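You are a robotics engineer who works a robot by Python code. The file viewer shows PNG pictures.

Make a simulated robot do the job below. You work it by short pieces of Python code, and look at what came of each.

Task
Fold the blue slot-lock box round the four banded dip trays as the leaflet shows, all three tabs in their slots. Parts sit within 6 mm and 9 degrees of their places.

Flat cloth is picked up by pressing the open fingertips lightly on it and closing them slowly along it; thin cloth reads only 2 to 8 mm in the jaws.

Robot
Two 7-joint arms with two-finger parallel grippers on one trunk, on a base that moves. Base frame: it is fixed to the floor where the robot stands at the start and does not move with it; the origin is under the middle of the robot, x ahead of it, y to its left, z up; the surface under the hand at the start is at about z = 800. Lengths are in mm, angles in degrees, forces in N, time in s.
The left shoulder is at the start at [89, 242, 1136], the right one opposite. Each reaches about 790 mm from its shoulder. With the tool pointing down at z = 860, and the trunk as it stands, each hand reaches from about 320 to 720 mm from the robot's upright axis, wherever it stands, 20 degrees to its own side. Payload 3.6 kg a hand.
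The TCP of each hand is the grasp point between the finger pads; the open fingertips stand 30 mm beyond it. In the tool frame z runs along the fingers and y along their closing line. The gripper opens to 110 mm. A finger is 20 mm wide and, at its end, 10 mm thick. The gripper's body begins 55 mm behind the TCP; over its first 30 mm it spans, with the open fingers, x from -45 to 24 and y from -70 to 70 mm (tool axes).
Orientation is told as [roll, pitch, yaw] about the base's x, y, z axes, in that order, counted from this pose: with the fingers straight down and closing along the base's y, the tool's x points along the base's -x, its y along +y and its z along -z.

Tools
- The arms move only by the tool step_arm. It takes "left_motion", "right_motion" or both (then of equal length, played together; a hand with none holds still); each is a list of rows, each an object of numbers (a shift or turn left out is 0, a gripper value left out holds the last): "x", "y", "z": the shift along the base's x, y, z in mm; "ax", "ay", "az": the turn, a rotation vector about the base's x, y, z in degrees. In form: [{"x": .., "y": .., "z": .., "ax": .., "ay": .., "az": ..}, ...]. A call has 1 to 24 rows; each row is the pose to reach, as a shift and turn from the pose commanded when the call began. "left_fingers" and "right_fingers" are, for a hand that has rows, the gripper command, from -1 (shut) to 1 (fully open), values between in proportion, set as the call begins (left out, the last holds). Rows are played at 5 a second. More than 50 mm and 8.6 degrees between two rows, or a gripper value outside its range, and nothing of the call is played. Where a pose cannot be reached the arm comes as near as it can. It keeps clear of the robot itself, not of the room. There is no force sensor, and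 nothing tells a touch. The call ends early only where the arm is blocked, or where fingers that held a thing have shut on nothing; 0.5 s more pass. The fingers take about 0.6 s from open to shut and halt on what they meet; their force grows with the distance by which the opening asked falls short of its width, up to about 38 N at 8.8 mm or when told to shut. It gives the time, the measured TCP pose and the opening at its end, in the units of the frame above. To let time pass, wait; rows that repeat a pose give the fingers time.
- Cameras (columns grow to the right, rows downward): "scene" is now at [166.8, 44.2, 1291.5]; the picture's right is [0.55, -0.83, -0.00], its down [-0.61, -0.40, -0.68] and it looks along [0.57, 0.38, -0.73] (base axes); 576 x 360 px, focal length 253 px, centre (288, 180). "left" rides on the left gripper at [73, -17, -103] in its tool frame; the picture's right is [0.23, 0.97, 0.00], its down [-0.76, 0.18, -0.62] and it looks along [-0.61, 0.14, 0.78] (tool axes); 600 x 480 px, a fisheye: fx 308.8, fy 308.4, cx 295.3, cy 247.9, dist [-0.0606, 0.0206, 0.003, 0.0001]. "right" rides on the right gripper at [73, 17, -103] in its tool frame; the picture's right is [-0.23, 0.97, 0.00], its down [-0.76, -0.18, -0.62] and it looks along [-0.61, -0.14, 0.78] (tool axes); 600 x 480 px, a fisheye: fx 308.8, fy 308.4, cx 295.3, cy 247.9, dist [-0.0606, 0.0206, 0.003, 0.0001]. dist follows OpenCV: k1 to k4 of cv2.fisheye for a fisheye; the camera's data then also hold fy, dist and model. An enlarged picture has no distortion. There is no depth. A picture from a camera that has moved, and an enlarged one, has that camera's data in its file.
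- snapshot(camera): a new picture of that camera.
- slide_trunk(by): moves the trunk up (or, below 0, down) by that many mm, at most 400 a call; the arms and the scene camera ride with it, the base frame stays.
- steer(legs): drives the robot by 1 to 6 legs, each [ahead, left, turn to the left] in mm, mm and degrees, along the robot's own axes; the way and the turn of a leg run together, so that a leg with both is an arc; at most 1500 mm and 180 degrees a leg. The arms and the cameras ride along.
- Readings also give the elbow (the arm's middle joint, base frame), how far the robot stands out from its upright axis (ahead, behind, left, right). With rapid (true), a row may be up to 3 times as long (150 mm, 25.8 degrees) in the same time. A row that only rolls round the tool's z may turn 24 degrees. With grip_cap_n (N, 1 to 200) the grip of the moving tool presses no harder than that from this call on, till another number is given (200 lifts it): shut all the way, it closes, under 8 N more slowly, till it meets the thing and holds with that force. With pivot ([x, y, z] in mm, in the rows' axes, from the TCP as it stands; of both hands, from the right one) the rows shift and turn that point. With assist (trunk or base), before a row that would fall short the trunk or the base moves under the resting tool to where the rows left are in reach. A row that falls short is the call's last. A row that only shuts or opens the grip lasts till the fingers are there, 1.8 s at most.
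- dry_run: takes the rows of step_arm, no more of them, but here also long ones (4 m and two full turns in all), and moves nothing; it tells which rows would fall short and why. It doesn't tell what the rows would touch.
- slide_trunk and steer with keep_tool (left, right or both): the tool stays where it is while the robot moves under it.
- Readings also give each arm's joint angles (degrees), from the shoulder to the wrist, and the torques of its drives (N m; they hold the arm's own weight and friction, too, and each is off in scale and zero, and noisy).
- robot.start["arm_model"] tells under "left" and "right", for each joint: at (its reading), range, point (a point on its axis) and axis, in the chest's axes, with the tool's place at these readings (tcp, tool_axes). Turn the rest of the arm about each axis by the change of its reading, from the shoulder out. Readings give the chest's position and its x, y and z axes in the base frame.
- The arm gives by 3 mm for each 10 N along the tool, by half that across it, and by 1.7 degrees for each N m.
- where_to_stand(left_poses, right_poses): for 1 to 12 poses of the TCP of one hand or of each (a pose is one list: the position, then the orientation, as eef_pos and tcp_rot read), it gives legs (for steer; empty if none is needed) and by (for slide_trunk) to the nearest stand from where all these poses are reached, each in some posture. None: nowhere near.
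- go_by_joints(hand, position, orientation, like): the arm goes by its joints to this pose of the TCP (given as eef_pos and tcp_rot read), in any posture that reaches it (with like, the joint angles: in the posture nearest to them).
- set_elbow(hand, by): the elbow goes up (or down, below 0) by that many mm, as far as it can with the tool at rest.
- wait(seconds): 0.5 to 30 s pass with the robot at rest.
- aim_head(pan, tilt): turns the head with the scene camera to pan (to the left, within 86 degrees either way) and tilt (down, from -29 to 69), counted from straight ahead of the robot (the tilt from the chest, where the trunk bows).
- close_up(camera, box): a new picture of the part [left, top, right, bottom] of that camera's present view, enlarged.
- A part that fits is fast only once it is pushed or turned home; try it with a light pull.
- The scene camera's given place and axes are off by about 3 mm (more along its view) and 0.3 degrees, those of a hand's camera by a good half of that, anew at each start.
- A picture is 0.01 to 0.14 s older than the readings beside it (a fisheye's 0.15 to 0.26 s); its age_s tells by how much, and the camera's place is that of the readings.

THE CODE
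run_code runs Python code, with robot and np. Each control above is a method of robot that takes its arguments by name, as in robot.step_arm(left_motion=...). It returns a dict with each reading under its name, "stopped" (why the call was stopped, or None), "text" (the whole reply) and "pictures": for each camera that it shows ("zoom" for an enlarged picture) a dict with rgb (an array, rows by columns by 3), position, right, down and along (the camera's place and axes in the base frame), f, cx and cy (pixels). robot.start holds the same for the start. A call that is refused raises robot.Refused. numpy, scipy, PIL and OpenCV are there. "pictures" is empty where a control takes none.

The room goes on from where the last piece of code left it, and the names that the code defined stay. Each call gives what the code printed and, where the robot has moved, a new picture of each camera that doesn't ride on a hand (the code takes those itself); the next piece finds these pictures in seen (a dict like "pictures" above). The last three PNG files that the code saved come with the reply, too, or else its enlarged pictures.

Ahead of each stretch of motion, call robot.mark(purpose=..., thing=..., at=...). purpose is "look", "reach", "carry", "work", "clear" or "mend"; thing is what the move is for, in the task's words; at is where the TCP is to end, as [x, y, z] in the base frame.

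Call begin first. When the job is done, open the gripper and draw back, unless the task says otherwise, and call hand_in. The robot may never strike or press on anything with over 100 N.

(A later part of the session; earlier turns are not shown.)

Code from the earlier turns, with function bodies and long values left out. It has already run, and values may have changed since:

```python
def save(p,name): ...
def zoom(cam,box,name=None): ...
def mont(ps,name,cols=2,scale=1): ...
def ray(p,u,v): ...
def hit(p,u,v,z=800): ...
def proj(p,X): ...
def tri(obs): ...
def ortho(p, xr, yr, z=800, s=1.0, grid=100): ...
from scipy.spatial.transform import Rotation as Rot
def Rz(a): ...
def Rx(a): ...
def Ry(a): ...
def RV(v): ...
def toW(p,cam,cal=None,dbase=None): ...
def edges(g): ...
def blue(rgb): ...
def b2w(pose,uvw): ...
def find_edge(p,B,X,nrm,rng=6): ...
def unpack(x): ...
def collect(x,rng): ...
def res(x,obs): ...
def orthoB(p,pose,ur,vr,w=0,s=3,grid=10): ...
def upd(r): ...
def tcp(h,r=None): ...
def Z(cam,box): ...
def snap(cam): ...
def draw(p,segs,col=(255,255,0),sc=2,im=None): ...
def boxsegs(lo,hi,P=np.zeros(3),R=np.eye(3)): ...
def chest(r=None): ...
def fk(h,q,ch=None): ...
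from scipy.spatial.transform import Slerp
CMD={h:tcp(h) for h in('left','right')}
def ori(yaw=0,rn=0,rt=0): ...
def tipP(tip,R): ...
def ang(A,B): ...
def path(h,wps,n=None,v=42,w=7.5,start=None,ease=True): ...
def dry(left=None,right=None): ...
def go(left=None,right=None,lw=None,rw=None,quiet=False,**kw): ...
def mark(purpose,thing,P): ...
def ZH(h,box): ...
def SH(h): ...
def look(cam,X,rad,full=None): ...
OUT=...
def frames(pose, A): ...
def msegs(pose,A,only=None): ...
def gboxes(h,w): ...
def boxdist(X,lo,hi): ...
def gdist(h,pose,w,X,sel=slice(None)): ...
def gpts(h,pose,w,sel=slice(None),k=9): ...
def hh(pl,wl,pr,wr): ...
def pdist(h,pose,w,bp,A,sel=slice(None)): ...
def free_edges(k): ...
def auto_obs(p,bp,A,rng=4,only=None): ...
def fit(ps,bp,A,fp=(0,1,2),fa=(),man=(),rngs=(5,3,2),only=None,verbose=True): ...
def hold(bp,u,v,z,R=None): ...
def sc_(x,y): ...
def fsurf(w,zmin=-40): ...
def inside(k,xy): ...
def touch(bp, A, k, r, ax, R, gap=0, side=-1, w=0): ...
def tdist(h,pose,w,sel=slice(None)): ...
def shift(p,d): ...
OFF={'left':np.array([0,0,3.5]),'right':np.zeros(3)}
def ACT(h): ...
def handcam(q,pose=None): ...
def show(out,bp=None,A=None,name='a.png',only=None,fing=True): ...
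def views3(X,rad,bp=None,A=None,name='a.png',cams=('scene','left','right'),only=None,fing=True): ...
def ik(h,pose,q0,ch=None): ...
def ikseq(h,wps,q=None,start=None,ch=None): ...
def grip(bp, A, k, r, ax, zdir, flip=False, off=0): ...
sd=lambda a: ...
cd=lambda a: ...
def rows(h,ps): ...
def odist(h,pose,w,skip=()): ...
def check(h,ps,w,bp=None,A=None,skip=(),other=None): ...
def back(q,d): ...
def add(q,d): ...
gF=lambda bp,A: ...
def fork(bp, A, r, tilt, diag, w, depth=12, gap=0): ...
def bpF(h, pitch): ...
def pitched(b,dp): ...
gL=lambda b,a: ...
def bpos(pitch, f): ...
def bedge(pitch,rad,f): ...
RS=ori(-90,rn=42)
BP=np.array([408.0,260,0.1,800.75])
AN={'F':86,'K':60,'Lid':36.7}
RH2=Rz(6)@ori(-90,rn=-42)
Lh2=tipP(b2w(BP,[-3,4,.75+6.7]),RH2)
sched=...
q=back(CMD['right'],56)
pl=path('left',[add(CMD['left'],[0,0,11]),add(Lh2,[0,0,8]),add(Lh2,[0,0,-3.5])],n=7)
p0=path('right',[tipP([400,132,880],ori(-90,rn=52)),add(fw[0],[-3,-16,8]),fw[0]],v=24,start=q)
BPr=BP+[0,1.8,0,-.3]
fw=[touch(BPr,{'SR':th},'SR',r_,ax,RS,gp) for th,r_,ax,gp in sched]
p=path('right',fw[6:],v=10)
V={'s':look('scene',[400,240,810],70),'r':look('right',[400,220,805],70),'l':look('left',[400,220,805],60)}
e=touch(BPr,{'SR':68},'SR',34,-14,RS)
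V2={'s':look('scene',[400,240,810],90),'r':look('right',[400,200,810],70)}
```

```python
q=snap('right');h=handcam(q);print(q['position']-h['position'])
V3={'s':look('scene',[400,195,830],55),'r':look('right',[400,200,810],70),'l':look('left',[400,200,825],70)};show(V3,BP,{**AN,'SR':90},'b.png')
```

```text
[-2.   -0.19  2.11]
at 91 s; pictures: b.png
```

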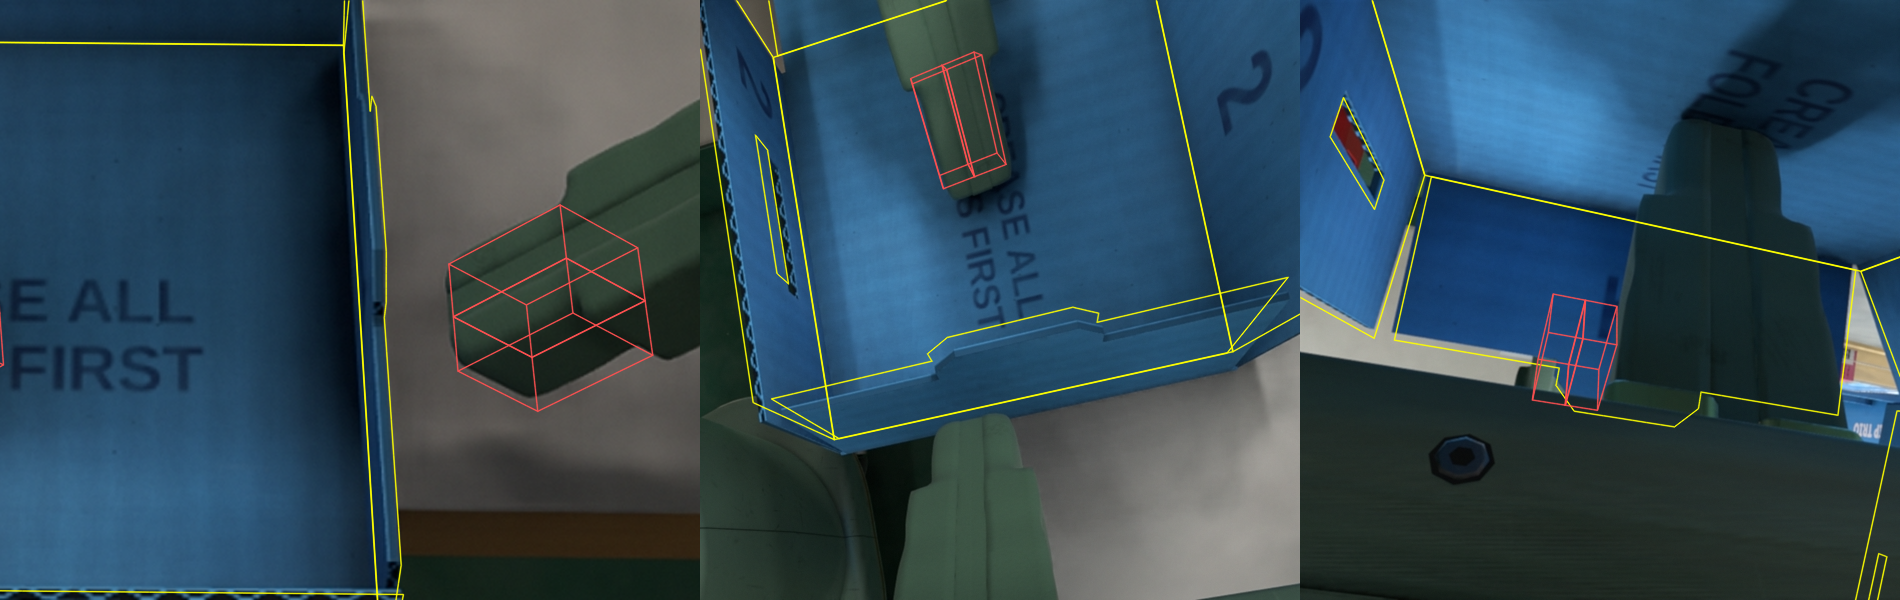

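```python
AN['SR']=90.5;OFF['left']=np.zeros(3)
Rh=tipP(b2w(BP,[-8,-6,.75+3.4]),ori(-90,rn=20))
LS=ori(-90,rn=-42);LS0=Rz(10)@LS
BPl=BP+[0,0,0,-.3]
fl=[touch(BPl,{'SL':th},'SL',r_,-ax,Rz(np.interp(th,[20,75],[10,0]))@LS,gp) for th,r_,ax,gp in sched]
for s_,q in zip(sched,fl): print(s_[0],end=' ');check('left',[q],0,BP,{**AN,'SL':s_[0]},other=[Rh])
pl=path('left',[add(CMD['left'],[0,4,16]),tipP([385,345,835],LS),tipP([356,392,812],LS0),add(fl[0],[-3,16,6]),fl[0]],n=15)
pr=path('right',[tipP([398,180,875],ori(-90,rn=34)),add(Rh,[0,-22,62]),add(Rh,[0,0,14]),add(Rh,[0,0,-4.5])],n=15)
check('left',pl,0,BP,AN,other=pr);check('right',pr,0,BP,AN);print(dry(pl,pr),dry(left=fl))
```

```text
0 0 [355. 372. 779.] tab 9.4 ('grape', 7) [('SL', 1.8), ('B', 36.5), ('F', 36.5)] hh 108
8 0 [355. 373. 789.] tab 10.6 ('grape', 13) [('SL', -0.2), ('B', 34.5), ('F', 34.5)] hh 107
20 0 [355. 373. 801.] tab 11.7 ('grape', 23) [('SL', -0.2), ('F', 33.9), ('B', 34.4)] hh 106
35 0 [355. 369. 812.] tab 13.9 ('grape', 34) [('SL', -0.0), ('F', 30.2), ('B', 35.0)] hh 98
55 0 [360. 359. 824.] tab 18.3 ('grape', 45) [('SL', 0.6), ('F', 22.6), ('B', 35.7)] hh 82
75 0 [370. 347. 830.] tab 23.1 ('rack', 39) [('SL', 1.2), ('F', 20.5), ('B', 32.8)] hh 67
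95 0 [382. 334. 832.] tab 25.3 ('grape', 38) [('SL', 1.2), ('B', 26.7), ('F', 29.6)] hh 54
115 0 [390. 321. 831.] tab 23.8 ('grape', 27) [('SL', -0.1), ('B', 22.4), ('F', 34.6)] hh 43
135 0 [394. 306. 825.] tab 18.7 ('grape', 20) [('SL', -0.0), ('B', 17.3), ('Lid', 30.9)] hh 36
155 0 [396. 295. 820.] tab 13.7 ('grape', 16) [('SL', -0.4), ('B', 12.3), ('Lid', 28.0)] hh 28
170 0 [396. 288. 813.] tab 6.6 ('grape', 12) [('SL', -0.6), ('B', 5.1), ('Lid', 27.9)] hh 20
180 0 [396. 286. 807.] tab 0.4 ('grape', 10) [('SL', -0.6), ('B', 0.2), ('F', 27.0)] hh 16
0 [405. 266. 814.] tab 7.5 ('grape', 24) [('B', 6.1), ('F', 15.7), ('Lid', 24.6)] hh 82
1 [405. 271. 823.] tab 16.3 ('grape', 26) [('B', 14.8), ('Lid', 23.3), ('F', 26.0)] hh 88
2 [403. 282. 827.] tab 20.6 ('grape', 26) [('B', 19.1), ('Lid', 23.9), ('Fl', 29.4)] hh 99
3 [399. 297. 831.] tab 24.0 ('grape', 27) [('B', 22.5), ('Lid', 26.7), ('SL', 33.0)] hh 109
4 [395. 314. 833.] tab 26.4 ('grape', 28) [('B', 24.9), ('SL', 26.0), ('Lid', 31.4)] hh 117
5 [390. 331. 835.] tab 27.9 ('grape', 36) [('SL', 26.4), ('B', 27.8), ('F', 37.6)] hh 122
6 [385. 346. 835.] tab 28.3 ('rack', 37) [('SL', 26.8), ('F', 34.1), ('B', 35.5)] hh 124
7 [379. 360. 833.] tab 26.3 ('rack', 32) [('SL', 24.9), ('F', 35.0), ('B', 43.3)] hh 127
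8 [370. 375. 828.] tab 21.3 ('rack', 38) [('SL', 21.2), ('F', 40.9), ('B', 49.5)] hh 133
9 [362. 387. 821.] tab 15.4 ('grape', 42) [('SL', 22.0), ('F', 48.9), ('B', 54.7)] hh 139
10 [356. 392. 813.] tab 13.1 ('grape', 35) [('SL', 19.2), ('F', 53.0), ('B', 55.9)] hh 136
11 [353. 391. 798.] tab 12.9 ('grape', 22) [('SL', 8.6), ('F', 51.9), ('B', 52.0)] hh 130
12 [352. 388. 784.] tab 13.4 ('grape', 11) [('SL', 9.9), ('B', 49.9), ('F', 49.9)] hh 125
13 [353. 379. 780.] tab 11.0 ('grape', 7) [('SL', 5.9), ('B', 42.0), ('F', 42.0)] hh 114
14 [355. 372. 779.] tab 9.4 ('grape', 7) [('SL', 1.8), ('B', 36.5), ('F', 36.5)] hh 107
0 [395. 170. 839.] tab 32.4 ('B', 71) [('SR', 12.1), ('B', 41.2), ('F', 44.8)]
1 [396. 173. 857.] tab 51.0 ('B', 88) [('SR', 12.3), ('F', 48.8), ('Lid', 50.3)]
2 [397. 176. 871.] tab 64.7 ('B', 103) [('SR', 20.0), ('Lid', 43.2), ('Fl', 53.7)]
3 [398. 180. 875.] tab 69.4 ('B', 112) [('SR', 21.1), ('Lid', 36.3), ('Fl', 45.7)]
4 [399. 187. 874.] tab 68.8 ('B', 119) [('SR', 16.8), ('Lid', 28.6), ('Fl', 36.8)]
5 [399. 198. 873.] tab 68.0 ('B', 127) [('SR', 11.7), ('Lid', 22.9), ('Fl', 27.5)]
6 [400. 209. 871.] tab 66.9 ('B', 137) [('SR', 13.9), ('Lid', 21.1), ('Fl', 21.3)]
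7 [400. 221. 870.] tab 65.6 ('B', 148) [('Fl', 18.8), ('Lid', 20.8), ('SR', 22.2)]
8 [400. 230. 867.] tab 63.9 ('B', 157) [('Fl', 18.2), ('Lid', 20.6), ('SR', 30.1)]
9 [400. 238. 862.] tab 59.0 ('grape', 158) [('Fl', 17.9), ('Lid', 20.6), ('T', 26.3)]
10 [400. 246. 849.] tab 45.8 ('grape', 147) [('Fl', 18.3), ('Lid', 20.6), ('T', 24.2)]
11 [400. 252. 832.] tab 28.9 ('grape', 139) [('Fl', 20.2), ('Lid', 20.6), ('B', 27.5)]
12 [400. 254. 817.] tab 13.3 ('grape', 137) [('B', 11.8), ('Lid', 22.1), ('Fl', 24.4)]
13 [400. 254. 806.] tab 2.2 ('grape', 137) [('B', 1.0), ('SR', 15.6), ('Lid', 23.3)]
14 [400. 254. 800.] tab -3.0 ('grape', 137) [('B', -2.9), ('SR', 10.7), ('F', 20.2)]
every row is in reach every row is in reach
at 91 s; pictures: scene
```

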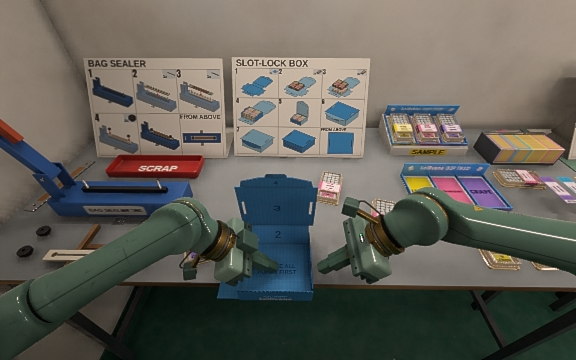

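```python
def mkfl(b): return [touch(b,{'SL':th},'SL',r_,-ax,Rz(np.interp(th,[20,75],[15,3]))@LS,gp if th<175 else -.2) for th,r_,ax,gp in sched]
fl=mkfl(BPl);LS0=fl[0][1]
pl=path('left',[add(CMD['left'],[0,4,16]),tipP([385,345,835],LS),tipP([356,392,812],LS0),add(fl[0],[-3,16,6]),fl[0]],n=15)
print([(tdist('left',q,0),odist('left',q,0)) for q in pl[-4:]+fl[:4]])
mark('reach','left side wall of the box',fl[0][0]);go(pl,pr)
OFF['right']=np.array([0,0,4.])
V={'s':look('scene',[400,280,810],90),'l':look('left',[380,330,800],70)};show(V,BP,AN,'a.png')
b2,_=fit([V['l']],BP,AN,fp=(0,1,3),only=['SL']);fit([V['s']],BP,AN,fp=(0,1,2),only=['SL'])
```

```text
[(13.1, ('grape', 29)), (13.1, ('grape', 18)), (11.7, ('grape', 13)), (10.1, ('grape', 13)), (10.1, ('grape', 13)), (10.1, ('grape', 16)), (11.5, ('grape', 25)), (14.3, ('grape', 34))]
left cmd [349.61 391.8  800.41] err [-1.13 -1.21  0.39] [-0.17 -0.12 -0.03] w 0.0 q [30.8, 57.1, -46.5, 121.8, 89.2, -60.1, -16.2] tq [8.17, 6.21, 5.06, 3.54, 0.02, 0.47, 0.01]
right cmd [400.01 243.73 828.59] err [-2.19  1.52  5.11] [-0.1  0.  -0.2] w 0.0 q [87.7, 21.4, -96.5, 101.4, -122.1, 72.7, -28.5] tq [10.35, -0.92, 2.92, -0.41, -0.23, -0.04, 0.01]
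fit [407.29 259.04   0.1  800.3 ] {'F': 86, 'K': 60, 'Lid': 36.7, 'SR': 90.5} n {'SL': 7} rms 0.13
fit [407.67 260.55  -0.27 800.75] {'F': 86, 'K': 60, 'Lid': 36.7, 'SR': 90.5} n {'SL': 16} rms 0.20
at 94 s; pictures: scene, a.png
```

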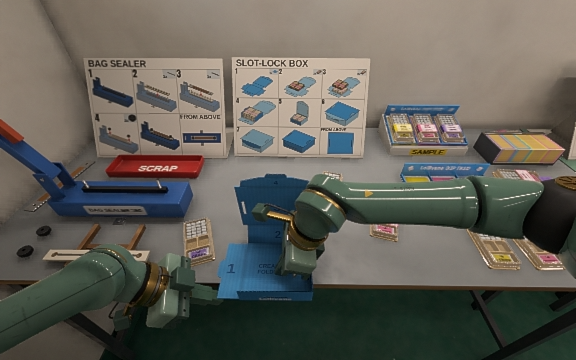

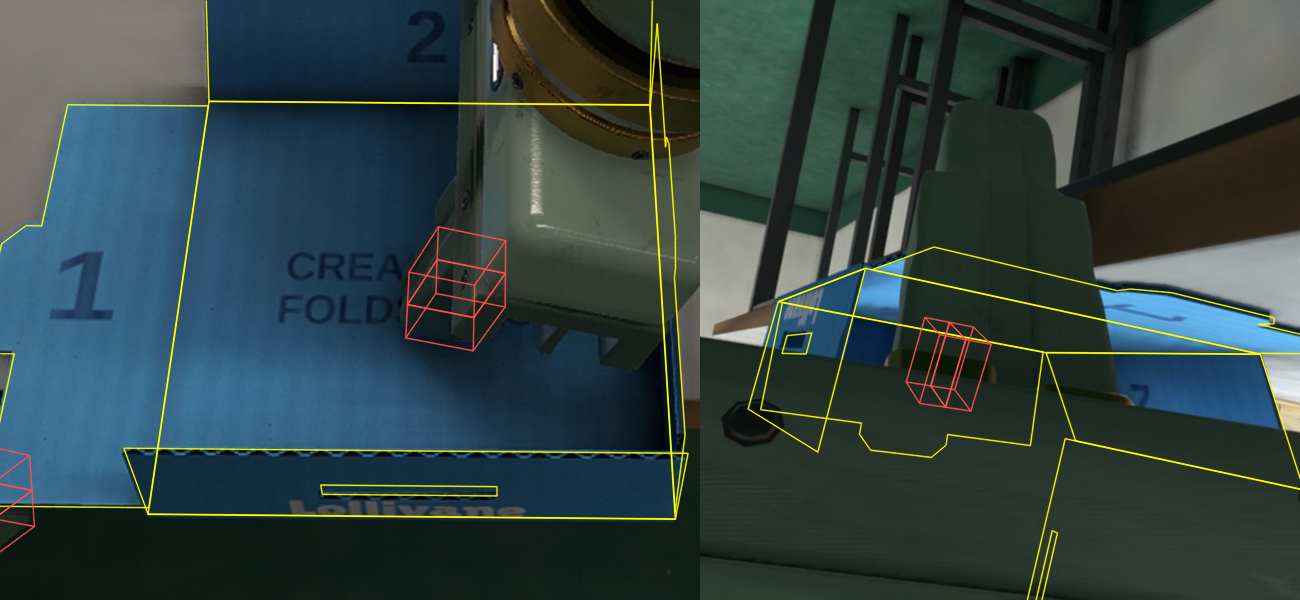

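```python
BPl=BP+[-.5,-.7,0,-.3];fl=mkfl(BPl)
p=path('left',fl[1:],n=19)
mark('work','left side wall of the box',fl[-1][0]);go(p+[p[-1]]*3)
V={'s':look('scene',[400,280,810],70),'r':look('right',[400,300,805],70),'l':look('left',[400,300,805],60)};show(V,BP,{**AN,'SL':173},'a.png')
e=touch(BPl,{'SL':68},'SL',34,14,fl[-1][1])
mark('clear','left side wall of the box',e[0]);go(path('left',[fl[9],fl[8],fl[7],add(fl[6],[10,0,0]),e],v=14))
V2={'s':look('scene',[400,310,820],70),'r':look('right',[400,320,820],80),'l':look('left',[400,320,820],70)};show(V2,BP,{**AN,'SL':90},'b.png')
```

```text
left cmd [394.4  305.83 829.99] err [-2.3   1.72  5.11] [-0.19 -0.16 -0.07] w 0.0 q [48.5, 40.1, -53.9, 111.5, 98.1, -75.8, -14.5] tq [7.78, 2.32, 1.66, 1.09, -0.45, -0.4, -0.04]
left cmd [392.29 371.39 850.3 ] err [-0.91  0.09 -0.5 ] [ 0.1  -0.07  0.07] w 0.0 q [47.5, 50.3, -49.7, 113.4, 107.8, -76.2, -21.5] tq [11.3, 3.62, 5.78, 2.65, 0.27, 0.41, -0.03]
at 101 s; pictures: scene, a.png, b.png
```

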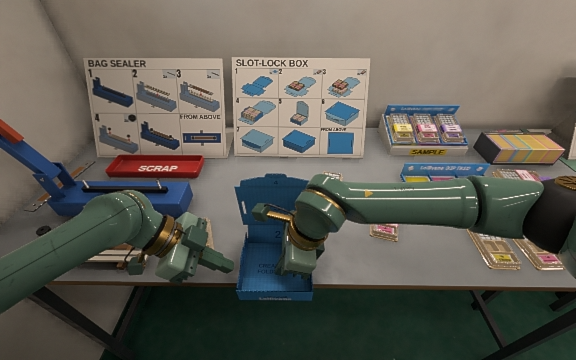

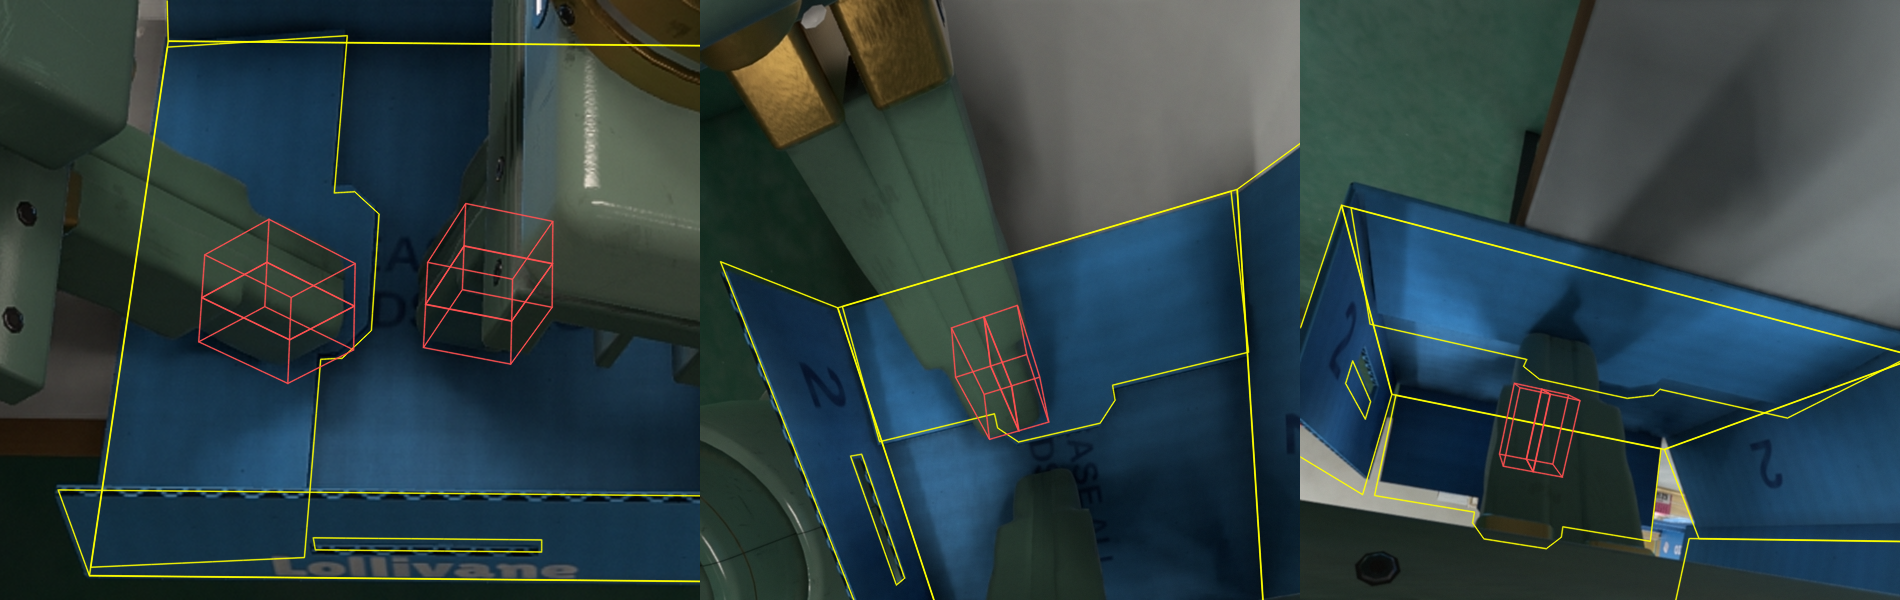

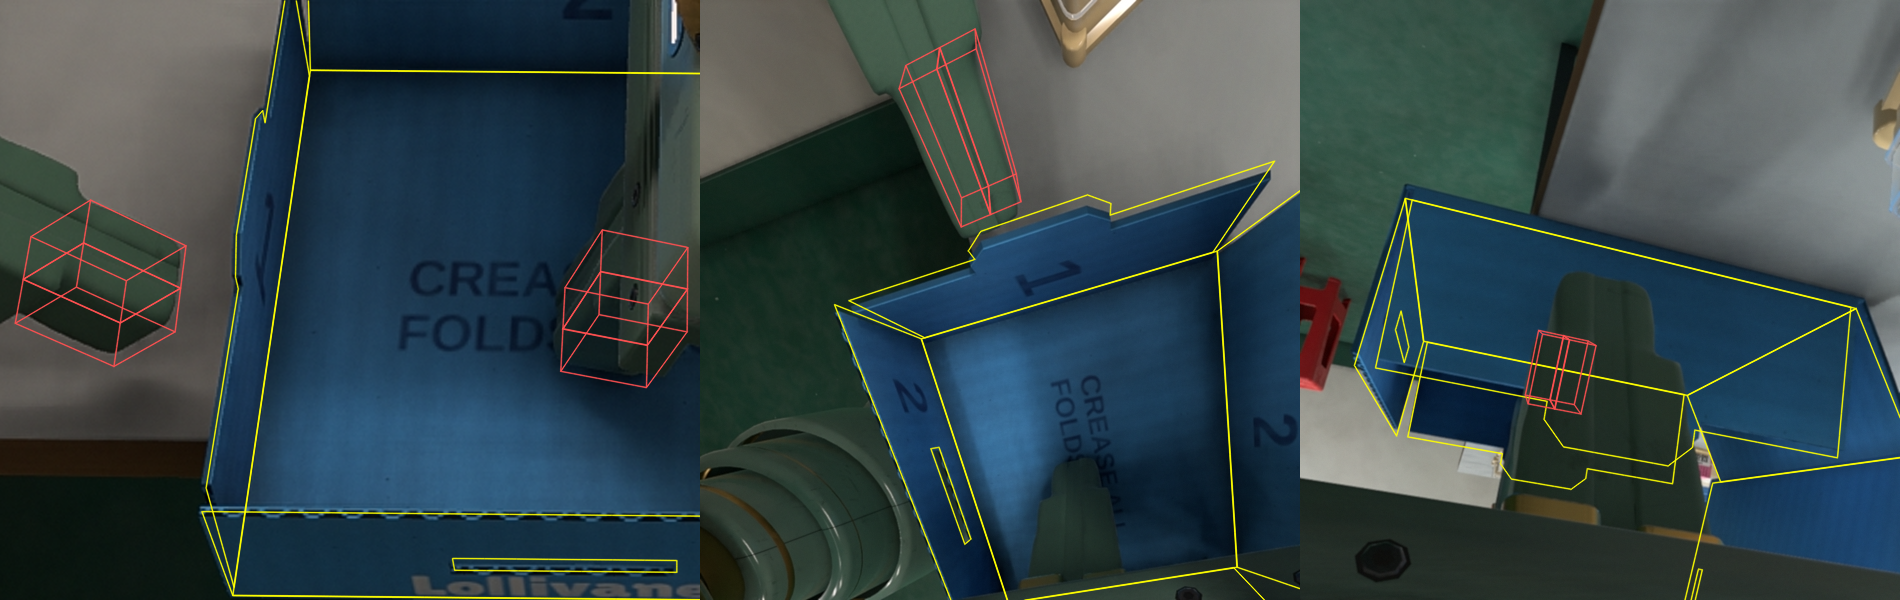

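```python
AN['SL']=90;OFF['right']=np.zeros(3)
gR=gL(BP,AN)
def wp(bp,A,k,a,b,ax,diag=0):
    # left hand over the hinge at the end of panel k: a beyond the hinge, b toward the inner side (jaw centre)
    return grip(bp,A,k,max(p[0] for p in OUT[k])+a,ax,(-cd(diag),-sd(diag)),True,off=b)
w0=wp(BP,AN,'Lid',19,-33,-31);print(w0[1])
preR=back(gR,55)
pr=path('right',[add(CMD['right'],[0,0,22]),add(CMD['right'],[0,-22,70]),tipP([410,170,900],ori(-90,rn=38)),tipP([455,155,945],Slerp([0,1],Rot.from_matrix([ori(-90,rn=38),gR[1]]))(.8).as_matrix()),preR],n=13)
wpre=add(w0,[0,20,32])
pl=path('left',[tipP([410,385,900],ori(-90,rn=-36)),tipP([470,370,1020],ori(-90,rn=-20)),wpre],n=16)
check('left',pl,30,BP,AN,other=pr);check('right',pr,30,BP,AN);print(dry(left=pl),dry(right=pr+[gR]),hh(wp(BP,AN,'Lid',-22,0,-31),30,gR,0))
```

```text
[[-0.    0.99  0.12]
 [ 1.    0.    0.  ]
 [ 0.    0.12 -0.99]]
0 [395. 359. 840.] tab 33.2 ('grape', 29) [('SL', 20.6), ('F', 35.9), ('B', 47.7)] hh 77
1 [400. 373. 861.] tab 54.9 ('grape', 34) [('SL', 36.9), ('F', 52.7), ('Lid', 57.9)] hh 94
2 [405. 382. 883.] tab 76.5 ('grape', 51) [('SL', 54.6), ('Lid', 60.8), ('Fl', 70.9)] hh 115
3 [411. 385. 904.] tab 98.2 ('grape', 72) [('Lid', 61.5), ('SL', 71.2), ('Fl', 73.4)] hh 141
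4 [420. 385. 929.] tab 123.2 ('grape', 98) [('Lid', 52.5), ('Fl', 68.4), ('SL', 90.7)] hh 168
5 [431. 384. 956.] tab 150.7 ('grape', 125) [('Lid', 42.2), ('Fl', 51.8), ('T', 102.9)] hh 194
6 [443. 381. 982.] tab 177.3 ('grape', 152) [('Lid', 36.9), ('Fl', 46.0), ('T', 92.3)] hh 210
7 [ 455.  377. 1004.] tab 199.4 ('grape', 174) [('Lid', 45.6), ('Fl', 47.2), ('T', 87.6)] hh 216
8 [ 465.  373. 1017.] tab 213.5 ('grape', 189) [('Fl', 50.7), ('Lid', 54.4), ('T', 84.9)] hh 217
9 [ 474.  367. 1021.] tab 217.5 ('grape', 194) [('Fl', 50.0), ('Lid', 56.0), ('T', 80.8)] hh 211
10 [ 482.  354. 1022.] tab 219.2 ('grape', 198) [('Fl', 42.9), ('Lid', 53.4), ('T', 68.1)] hh 197
11 [ 490.  335. 1024.] tab 220.6 ('grape', 205) [('Fl', 36.1), ('Lid', 49.6), ('T', 50.1)] hh 171
12 [ 497.  311. 1025.] tab 221.7 ('grape', 215) [('Fl', 28.9), ('T', 29.8), ('Lid', 50.2)] hh 144
13 [ 504.  283. 1026.] tab 222.5 ('grape', 229) [('T', 17.5), ('Fl', 25.2), ('Lid', 50.6)] hh 119
14 [ 508.  260. 1026.] tab 222.9 ('A', 229) [('T', 18.2), ('Fl', 26.2), ('Lid', 51.1)] hh 100
15 [ 510.  249. 1026.] tab 223.0 ('A', 225) [('T', 19.1), ('Fl', 26.9), ('Lid', 51.4)] hh 91
0 [400. 254. 816.] tab 12.8 ('grape', 136) [('B', 11.3), ('Lid', 22.1), ('Fl', 24.7)]
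1 [400. 248. 846.] tab 42.1 ('grape', 144) [('Fl', 18.8), ('Lid', 20.6), ('T', 24.1)]
2 [400. 233. 869.] tab 65.9 ('B', 161) [('Fl', 18.0), ('Lid', 20.6), ('T', 28.0)]
3 [401. 217. 880.] tab 75.9 ('B', 150) [('Fl', 17.9), ('Lid', 19.7), ('SR', 25.4)]
4 [404. 195. 888.] tab 82.8 ('B', 135) [('Lid', 18.5), ('Fl', 24.1), ('SR', 26.7)]
5 [407. 177. 895.] tab 89.1 ('B', 124) [('Lid', 35.7), ('SR', 39.5), ('Fl', 45.4)]
6 [412. 168. 904.] tab 97.0 ('B', 121) [('Lid', 46.6), ('SR', 50.9), ('Fl', 61.0)]
7 [419. 162. 914.] tab 106.7 ('B', 122) [('Lid', 42.0), ('Fl', 58.0), ('SR', 61.7)]
8 [428. 158. 926.] tab 116.9 ('B', 125) [('Lid', 33.8), ('Fl', 51.6), ('SR', 72.3)]
9 [440. 155. 936.] tab 126.5 ('B', 127) [('Lid', 25.4), ('Fl', 40.8), ('SR', 81.5)]
10 [455. 155. 945.] tab 134.0 ('B', 127) [('Lid', 19.8), ('Fl', 33.7), ('SR', 88.2)]
11 [472. 162. 950.] tab 138.1 ('B', 125) [('Lid', 14.2), ('Fl', 26.8), ('T', 81.9)]
12 [482. 167. 952.] tab 139.6 ('B', 124) [('Lid', 16.8), ('Fl', 26.2), ('T', 78.4)]
every row is in reach every row is in reach 11.071086590867452
at 101 s; pictures: scene
```

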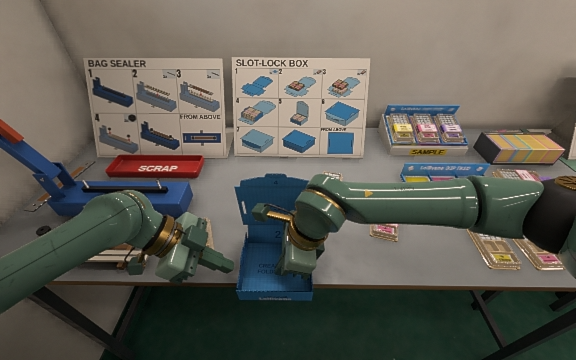

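```python
mark('reach','lid and flap of the box',gR[0])
go(pl[:2],pr[:2],quiet=True);go(pl[2:],pr[2:]+path('right',[gR],n=4,start=preR),lw=30,rw=30)
V={'s':look('scene',[480,250,930],110),'r':look('right',[480,230,950],70),'l':look('left',[480,240,975],80)};show(V,BP,AN,'a.png')
b2,a2=fit([V['s'],look('scene',[410,260,830],90)],BP,AN,fp=(0,1,2),fa=['K','Lid'])
```

```text
left cmd [ 506.41  249.17 1055.68] err [-2.63  0.6   0.42] [ 0.  -0.1  0. ] w 30.0 q [107.2, 9.2, -78.1, 75.9, 131.1, -126.4, 20.4] tq [17.55, 0.54, 6.41, -0.36, -0.31, -0.02, -0.06]
right cmd [482.96 189.94 941.05] err [0.16 0.05 0.65] [-0.06  0.36 -0.1 ] w 29.9 q [71.6, 39.7, -69.0, 95.2, -76.7, 51.9, -77.0] tq [13.79, 0.91, 5.41, 1.62, 0.58, -0.36, -0.05]
fit [407.23 260.27   0.06 800.75] {'F': 86, 'K': 56.6, 'Lid': 39.0, 'SR': 90.5, 'SL': 90} n {'SL': 15, 'F': 6, 'K': 6, 'Lid': 25, 'Fl': 8, 'T': 2, 'SR': 17} rms 0.42
at 105 s; pictures: scene, a.png
```

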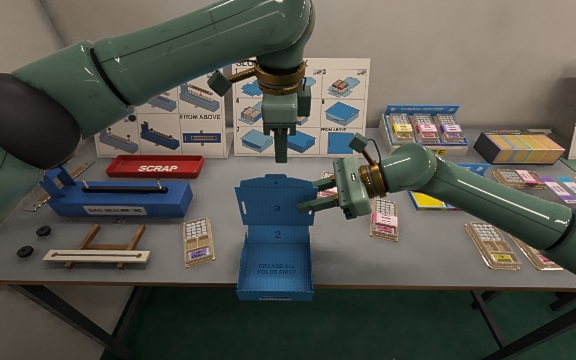

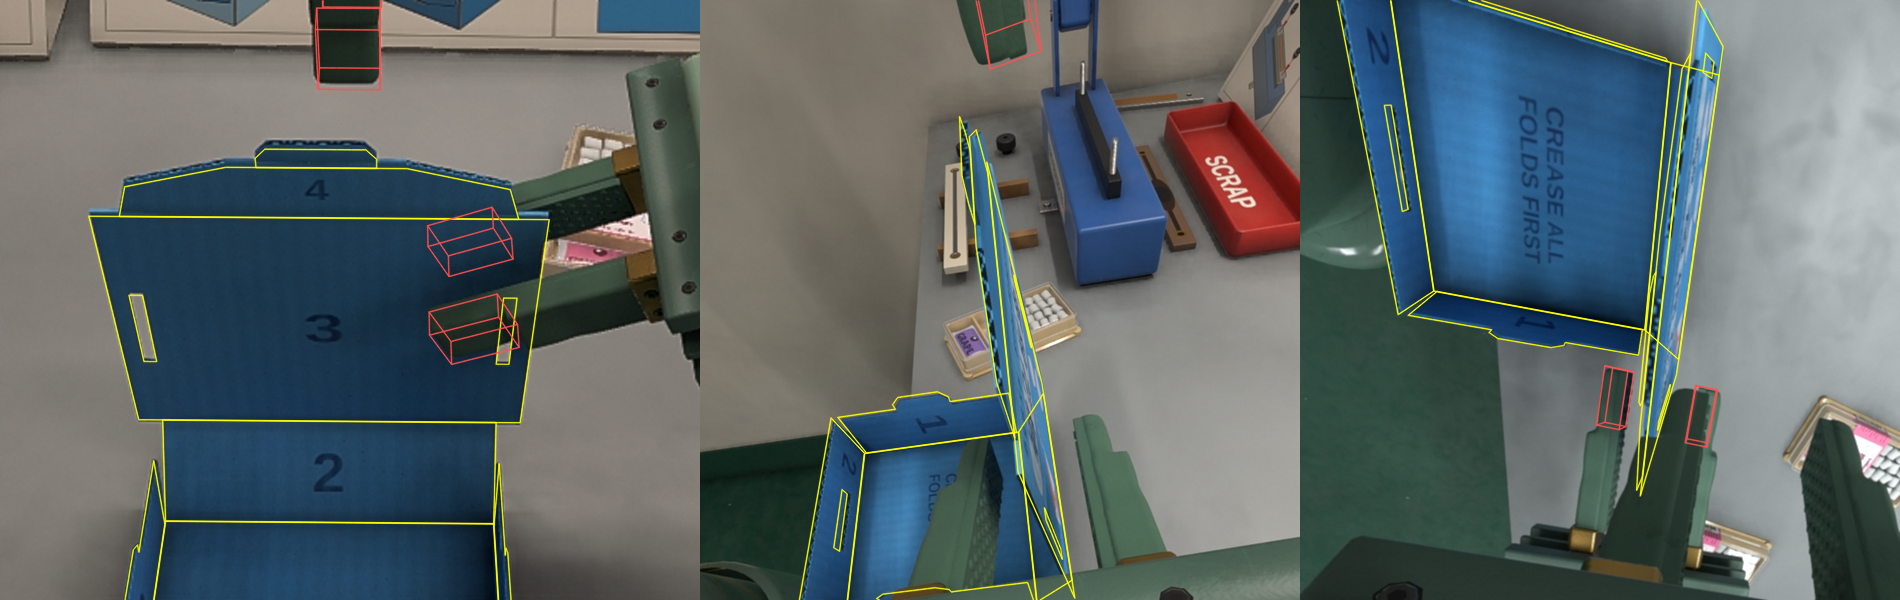

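```python
go(path('left',[w0],n=4),[gR],rw=0)
H=frames(BP,AN)['Fl'][0]
V={'s':look('scene',H+[0,-20,0],60),'r':look('right',H+[0,-30,10],50),'l':look('left',H+[0,10,0],70)};show(V,BP,AN,'a.png',only=['Lid','Fl','T'])
```

```text
left cmd [ 506.41  229.17 1023.68] err [-0.63 -0.53  1.02] [-0.   0.1 -0.2] w 30.0 q [103.5, 6.0, -78.5, 74.1, 125.5, -123.3, 19.3] tq [18.19, -0.12, 6.29, 0.0, -0.26, -0.08, -0.03]
right cmd [482.96 189.94 941.05] err [-0.25 -0.06  1.15] [-0.06 -0.05  0.09] w 1.6 q [71.5, 39.9, -68.9, 95.5, -76.9, 51.6, -77.1] tq [13.54, 1.74, 5.68, 1.24, 0.52, -0.51, -0.08]
at 106 s; pictures: scene, a.png
```

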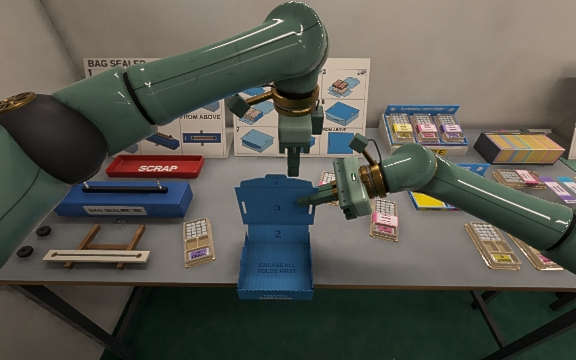

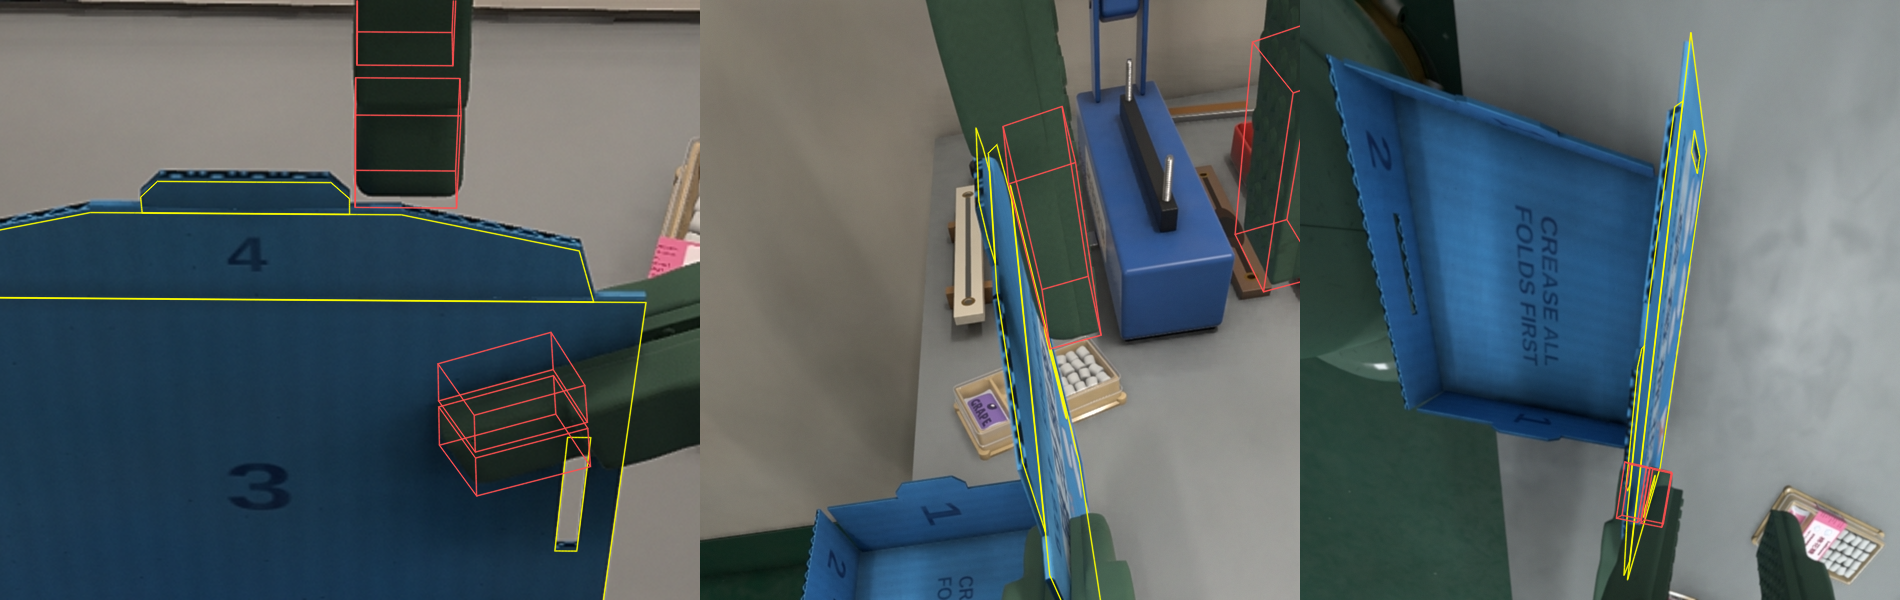

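```python
ws=[wp(BP,AN,'Lid',a-1,b,-31) for a,b in[(18.5,-26),(16.5,-16),(10.5,-8),(5,-4),(1,-1),(-8,0)]]
mark('work','flap of the lid',wp(BP,AN,'Lid',-22,0,-31)[0]);go(path('left',ws,v=6))
V={'s':look('scene',H+[0,-20,0],60),'r':look('right',H+[0,-30,10],50),'l':look('left',H+[0,10,0],70)};show(V,BP,{**AN,'Fl':120},'a.png',only=['Lid','Fl','T'])
```

```text
left cmd [476.9  229.12 992.02] err [-0.16  0.82  2.98] [ 0.  -0.1  0. ] w 30.0 q [100.7, 9.2, -80.7, 84.0, 123.0, -120.1, 24.1] tq [14.57, -0.96, 5.01, -0.64, -0.18, 0.0, -0.05]
at 109 s; pictures: scene, a.png
```

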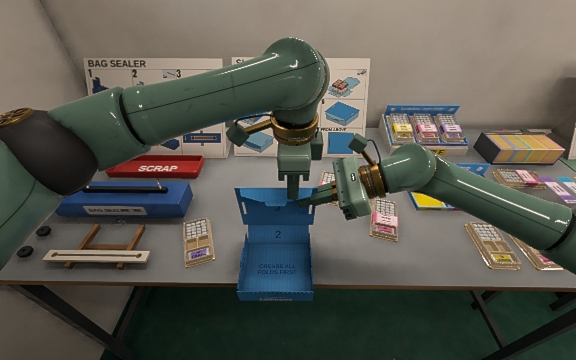

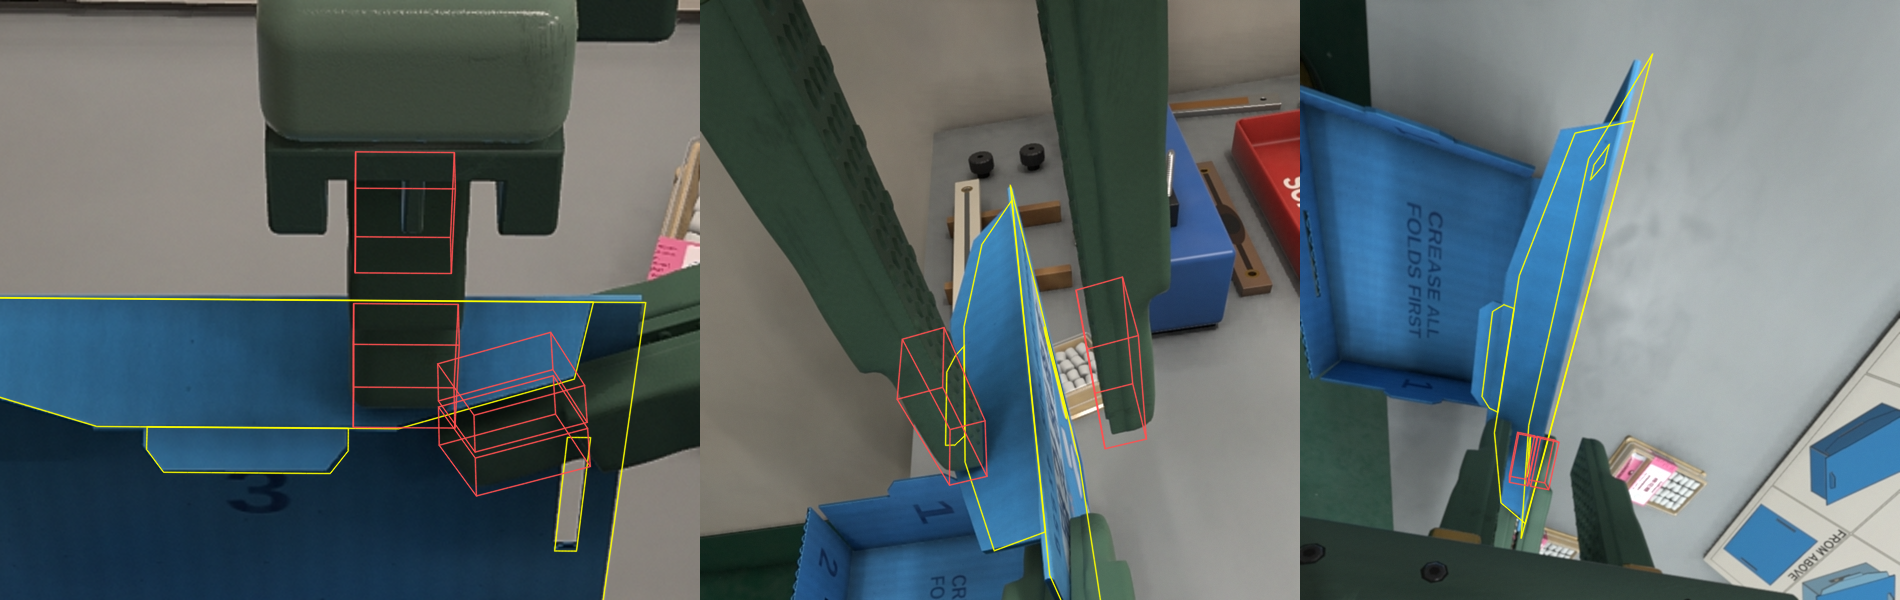

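```python
wq=wp(BP,AN,'Lid',-23,2,-31)
go(path('left',[wq],n=3));go([wq]*7,lw=0.5)
V={'s':look('scene',H+[0,-20,0],60),'r':look('right',H+[0,-30,0],50),'l':look('left',H+[0,10,0],70)};show(V,BP,{**AN,'Fl':173},'a.png',only=['Lid','Fl','T'])
wu=wp(BP,AN,'Lid',32,6,-20)
mark('clear','flap of the lid',wu[0]);go([wq]+path('left',[wp(BP,AN,'Lid',5,2,-31),wu],v=10),lw=26)
V={'s':look('scene',H+[0,-20,0],60),'r':look('right',H+[0,-30,0],50),'l':look('left',H+[0,10,0],70)};show(V,BP,{**AN,'Fl':90},'b.png',only=['Lid','Fl','T'])
```

```text
left cmd [476.55 229.12 977.88] err [-1.19 -0.58  1.12] [0.1 0.2 0. ] w 30.0 q [98.7, 9.4, -81.1, 84.7, 120.6, -118.9, 23.7] tq [17.39, -0.91, 6.51, -0.96, -0.63, -0.21, -0.04]
left cmd [476.55 229.12 977.88] err [-0.87 -0.42  0.92] [0.3 0.4 0. ] w 3.8 q [98.9, 9.2, -81.3, 84.2, 121.1, -119.1, 23.7] tq [19.89, -1.17, 8.23, 0.73, -0.28, -0.02, -0.07]
left cmd [ 466.14  240.1  1032.04] err [-0.85 -0.79 -0.14] [ 0.4 -0.2 -0. ] w 25.9 q [105.7, 11.2, -80.2, 87.1, 130.2, -123.6, 28.0] tq [16.43, 0.24, 6.7, -0.59, -0.27, -0.1, -0.01]
at 115 s; pictures: scene, a.png, b.png
```

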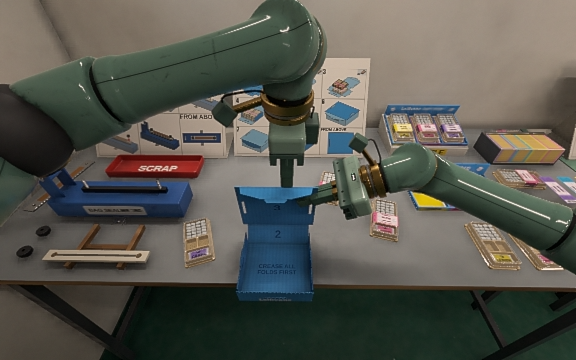

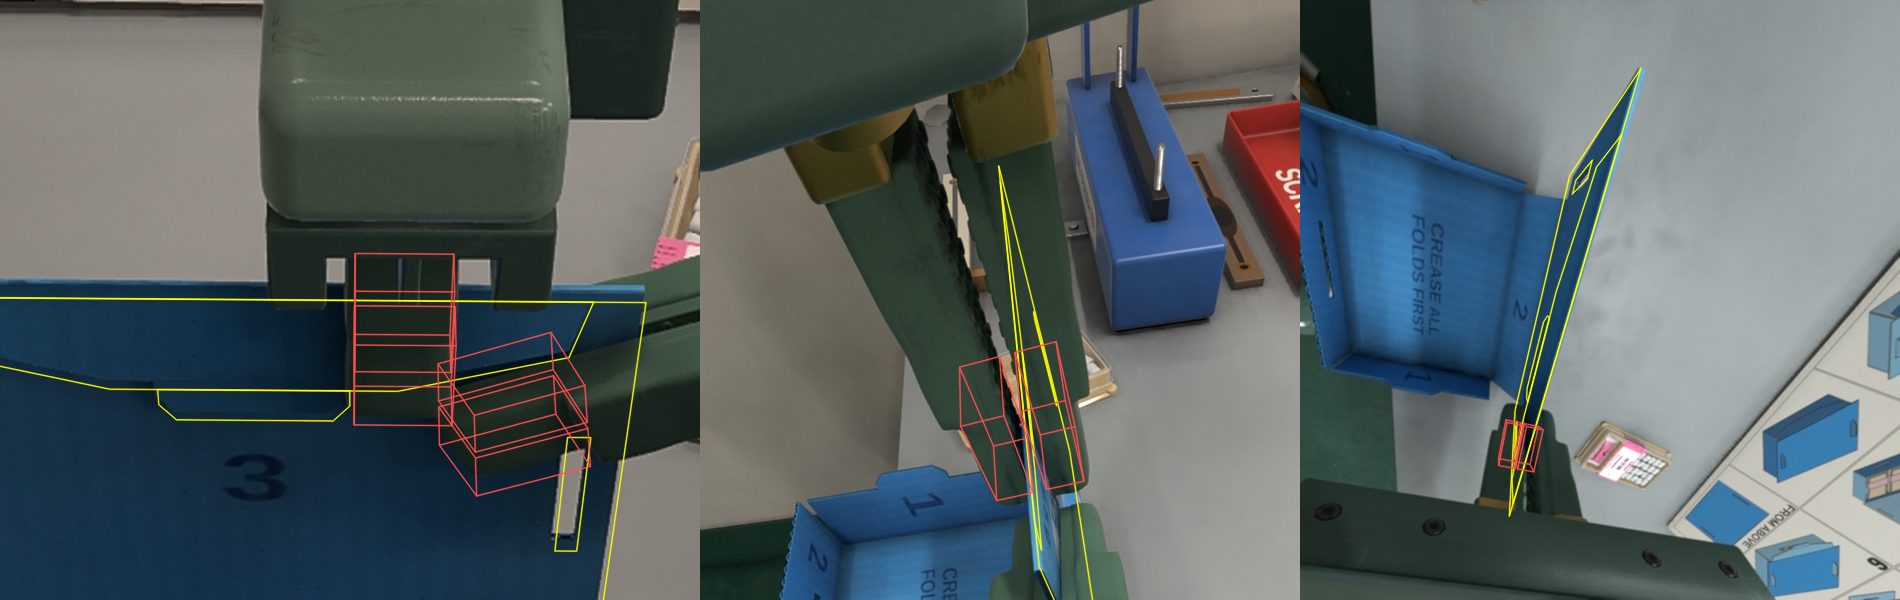

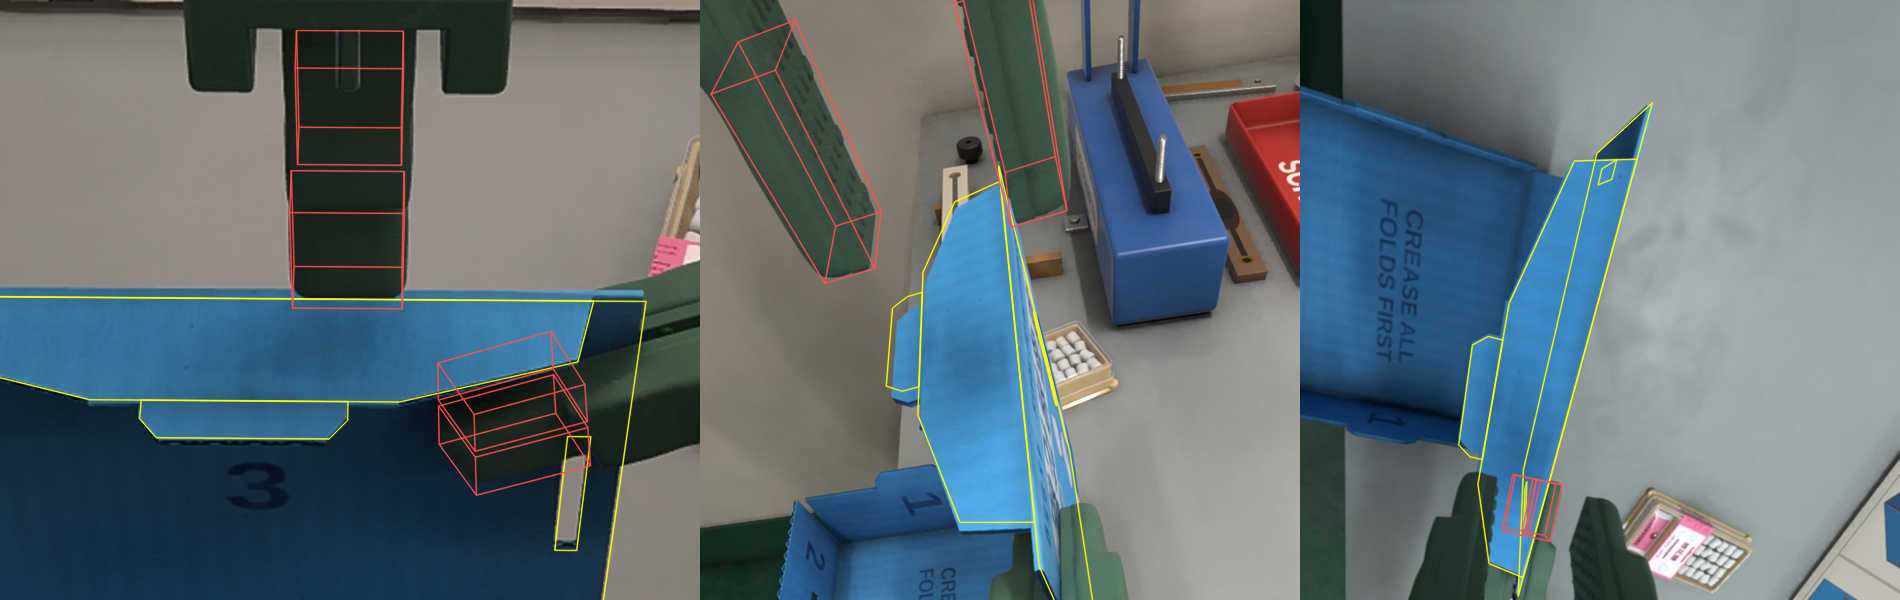

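```python
AN['Fl']=93
BP2=np.array([446,260,0,800.75]);A2={**AN,'K':41,'Lid':35}
gFl=lambda b,a:grip(b,a,'Fl',14.5,-32,(-sd(8),cd(8)),True)
for A3 in(A2,{**AN,'K':34,'Lid':26}):
    Rs=[('lid',gL(BP2,A2)),('out',back(gL(BP2,A2),55)),('pre',back(gFl(BP2,A2),60)),('fl',gFl(BP2,A2)),('tilt',gFl(BP2,A3))]
    ikseq('right',Rs);print(dry(right=[w for n,w in Rs]))
    Ls=[('pre',wp(BP2,A3,'Fl',30,-20,0)),('end',wp(BP2,A3,'Fl',-14,0,0))]
    ikseq('left',Ls);print(dry(left=[w for n,w in Ls]),hh(Ls[-1][1],10,Rs[-1][1],0),pdist('left',Ls[-1][1],10,BP2,A3))
```

```text
lid [ 80.  22. -71.  53. -70.  80. -91.] err 0.0 elbow [ 325. -101. 1035.] wrist [ 588.   18. 1007.]
out [ 82.  27. -71.  53. -70.  86. -94.] err 0.0 elbow [ 321. -127. 1050.] wrist [ 594.  -32. 1030.]
pre [  49.   22.  -24.   78.  -90.   77. -171.] err 6.3 elbow [ 243. -119.  919.] wrist [518. -48. 974.]
fl [  52.   16.  -28.   73.  -90.   72. -171.] err 3.9 elbow [260. -83. 922.] wrist [530.  11. 969.]
tilt [  52.   16.  -28.   73.  -90.   72. -171.] err 2.3 elbow [260. -84. 922.] wrist [530.  11. 969.]
every row is in reach
pre [  93.   18. -102.  118.   41. -123.   54.] err 0.0 elbow [ 336.  543. 1084.] wrist [ 309.  260. 1031.]
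end [  94.   17. -107.  108.   34. -110.   52.] err 0.0 elbow [ 338.  536. 1088.] wrist [ 349.  260. 1003.]
every row is in reach 20.60826899039933 {'B': 118.7, 'K': 115.3, 'SL': 78.7, 'F': 92.2, 'SR': 68.7, 'Lid': 10.3, 'Fl': 4.2, 'T': 4.2}
lid [ 80.  22. -71.  53. -70.  80. -91.] err 0.0 elbow [ 325. -101. 1035.] wrist [ 588.   18. 1007.]
out [ 82.  27. -71.  53. -70.  86. -94.] err 0.0 elbow [ 321. -127. 1050.] wrist [ 594.  -32. 1030.]
pre [  49.   22.  -24.   78.  -90.   77. -171.] err 6.3 elbow [ 243. -119.  919.] wrist [518. -48. 974.]
fl [  52.   16.  -28.   73.  -90.   72. -171.] err 3.9 elbow [260. -83. 922.] wrist [530.  11. 969.]
tilt [  61.   12.  -30.   54.  -89.   78. -167.] err 0.0 elbow [293. -61. 954.] wrist [573.  10. 961.]
every row is in reach
pre [  93.   19.  -91.  107.   52. -106.   33.] err 0.0 elbow [ 337.  546. 1092.] wrist [ 377.  260. 1083.]
end [ 91.  17. -94.  99.  45. -96.  30.] err 0.0 elbow [ 336.  539. 1079.] wrist [ 407.  260. 1046.]
every row is in reach 20.60826899039933 {'B': 131.2, 'K': 115.3, 'SL': 97.6, 'F': 133.2, 'SR': 89.7, 'Lid': 10.3, 'Fl': 4.2, 'T': 4.2}
at 115 s; pictures: scene
```

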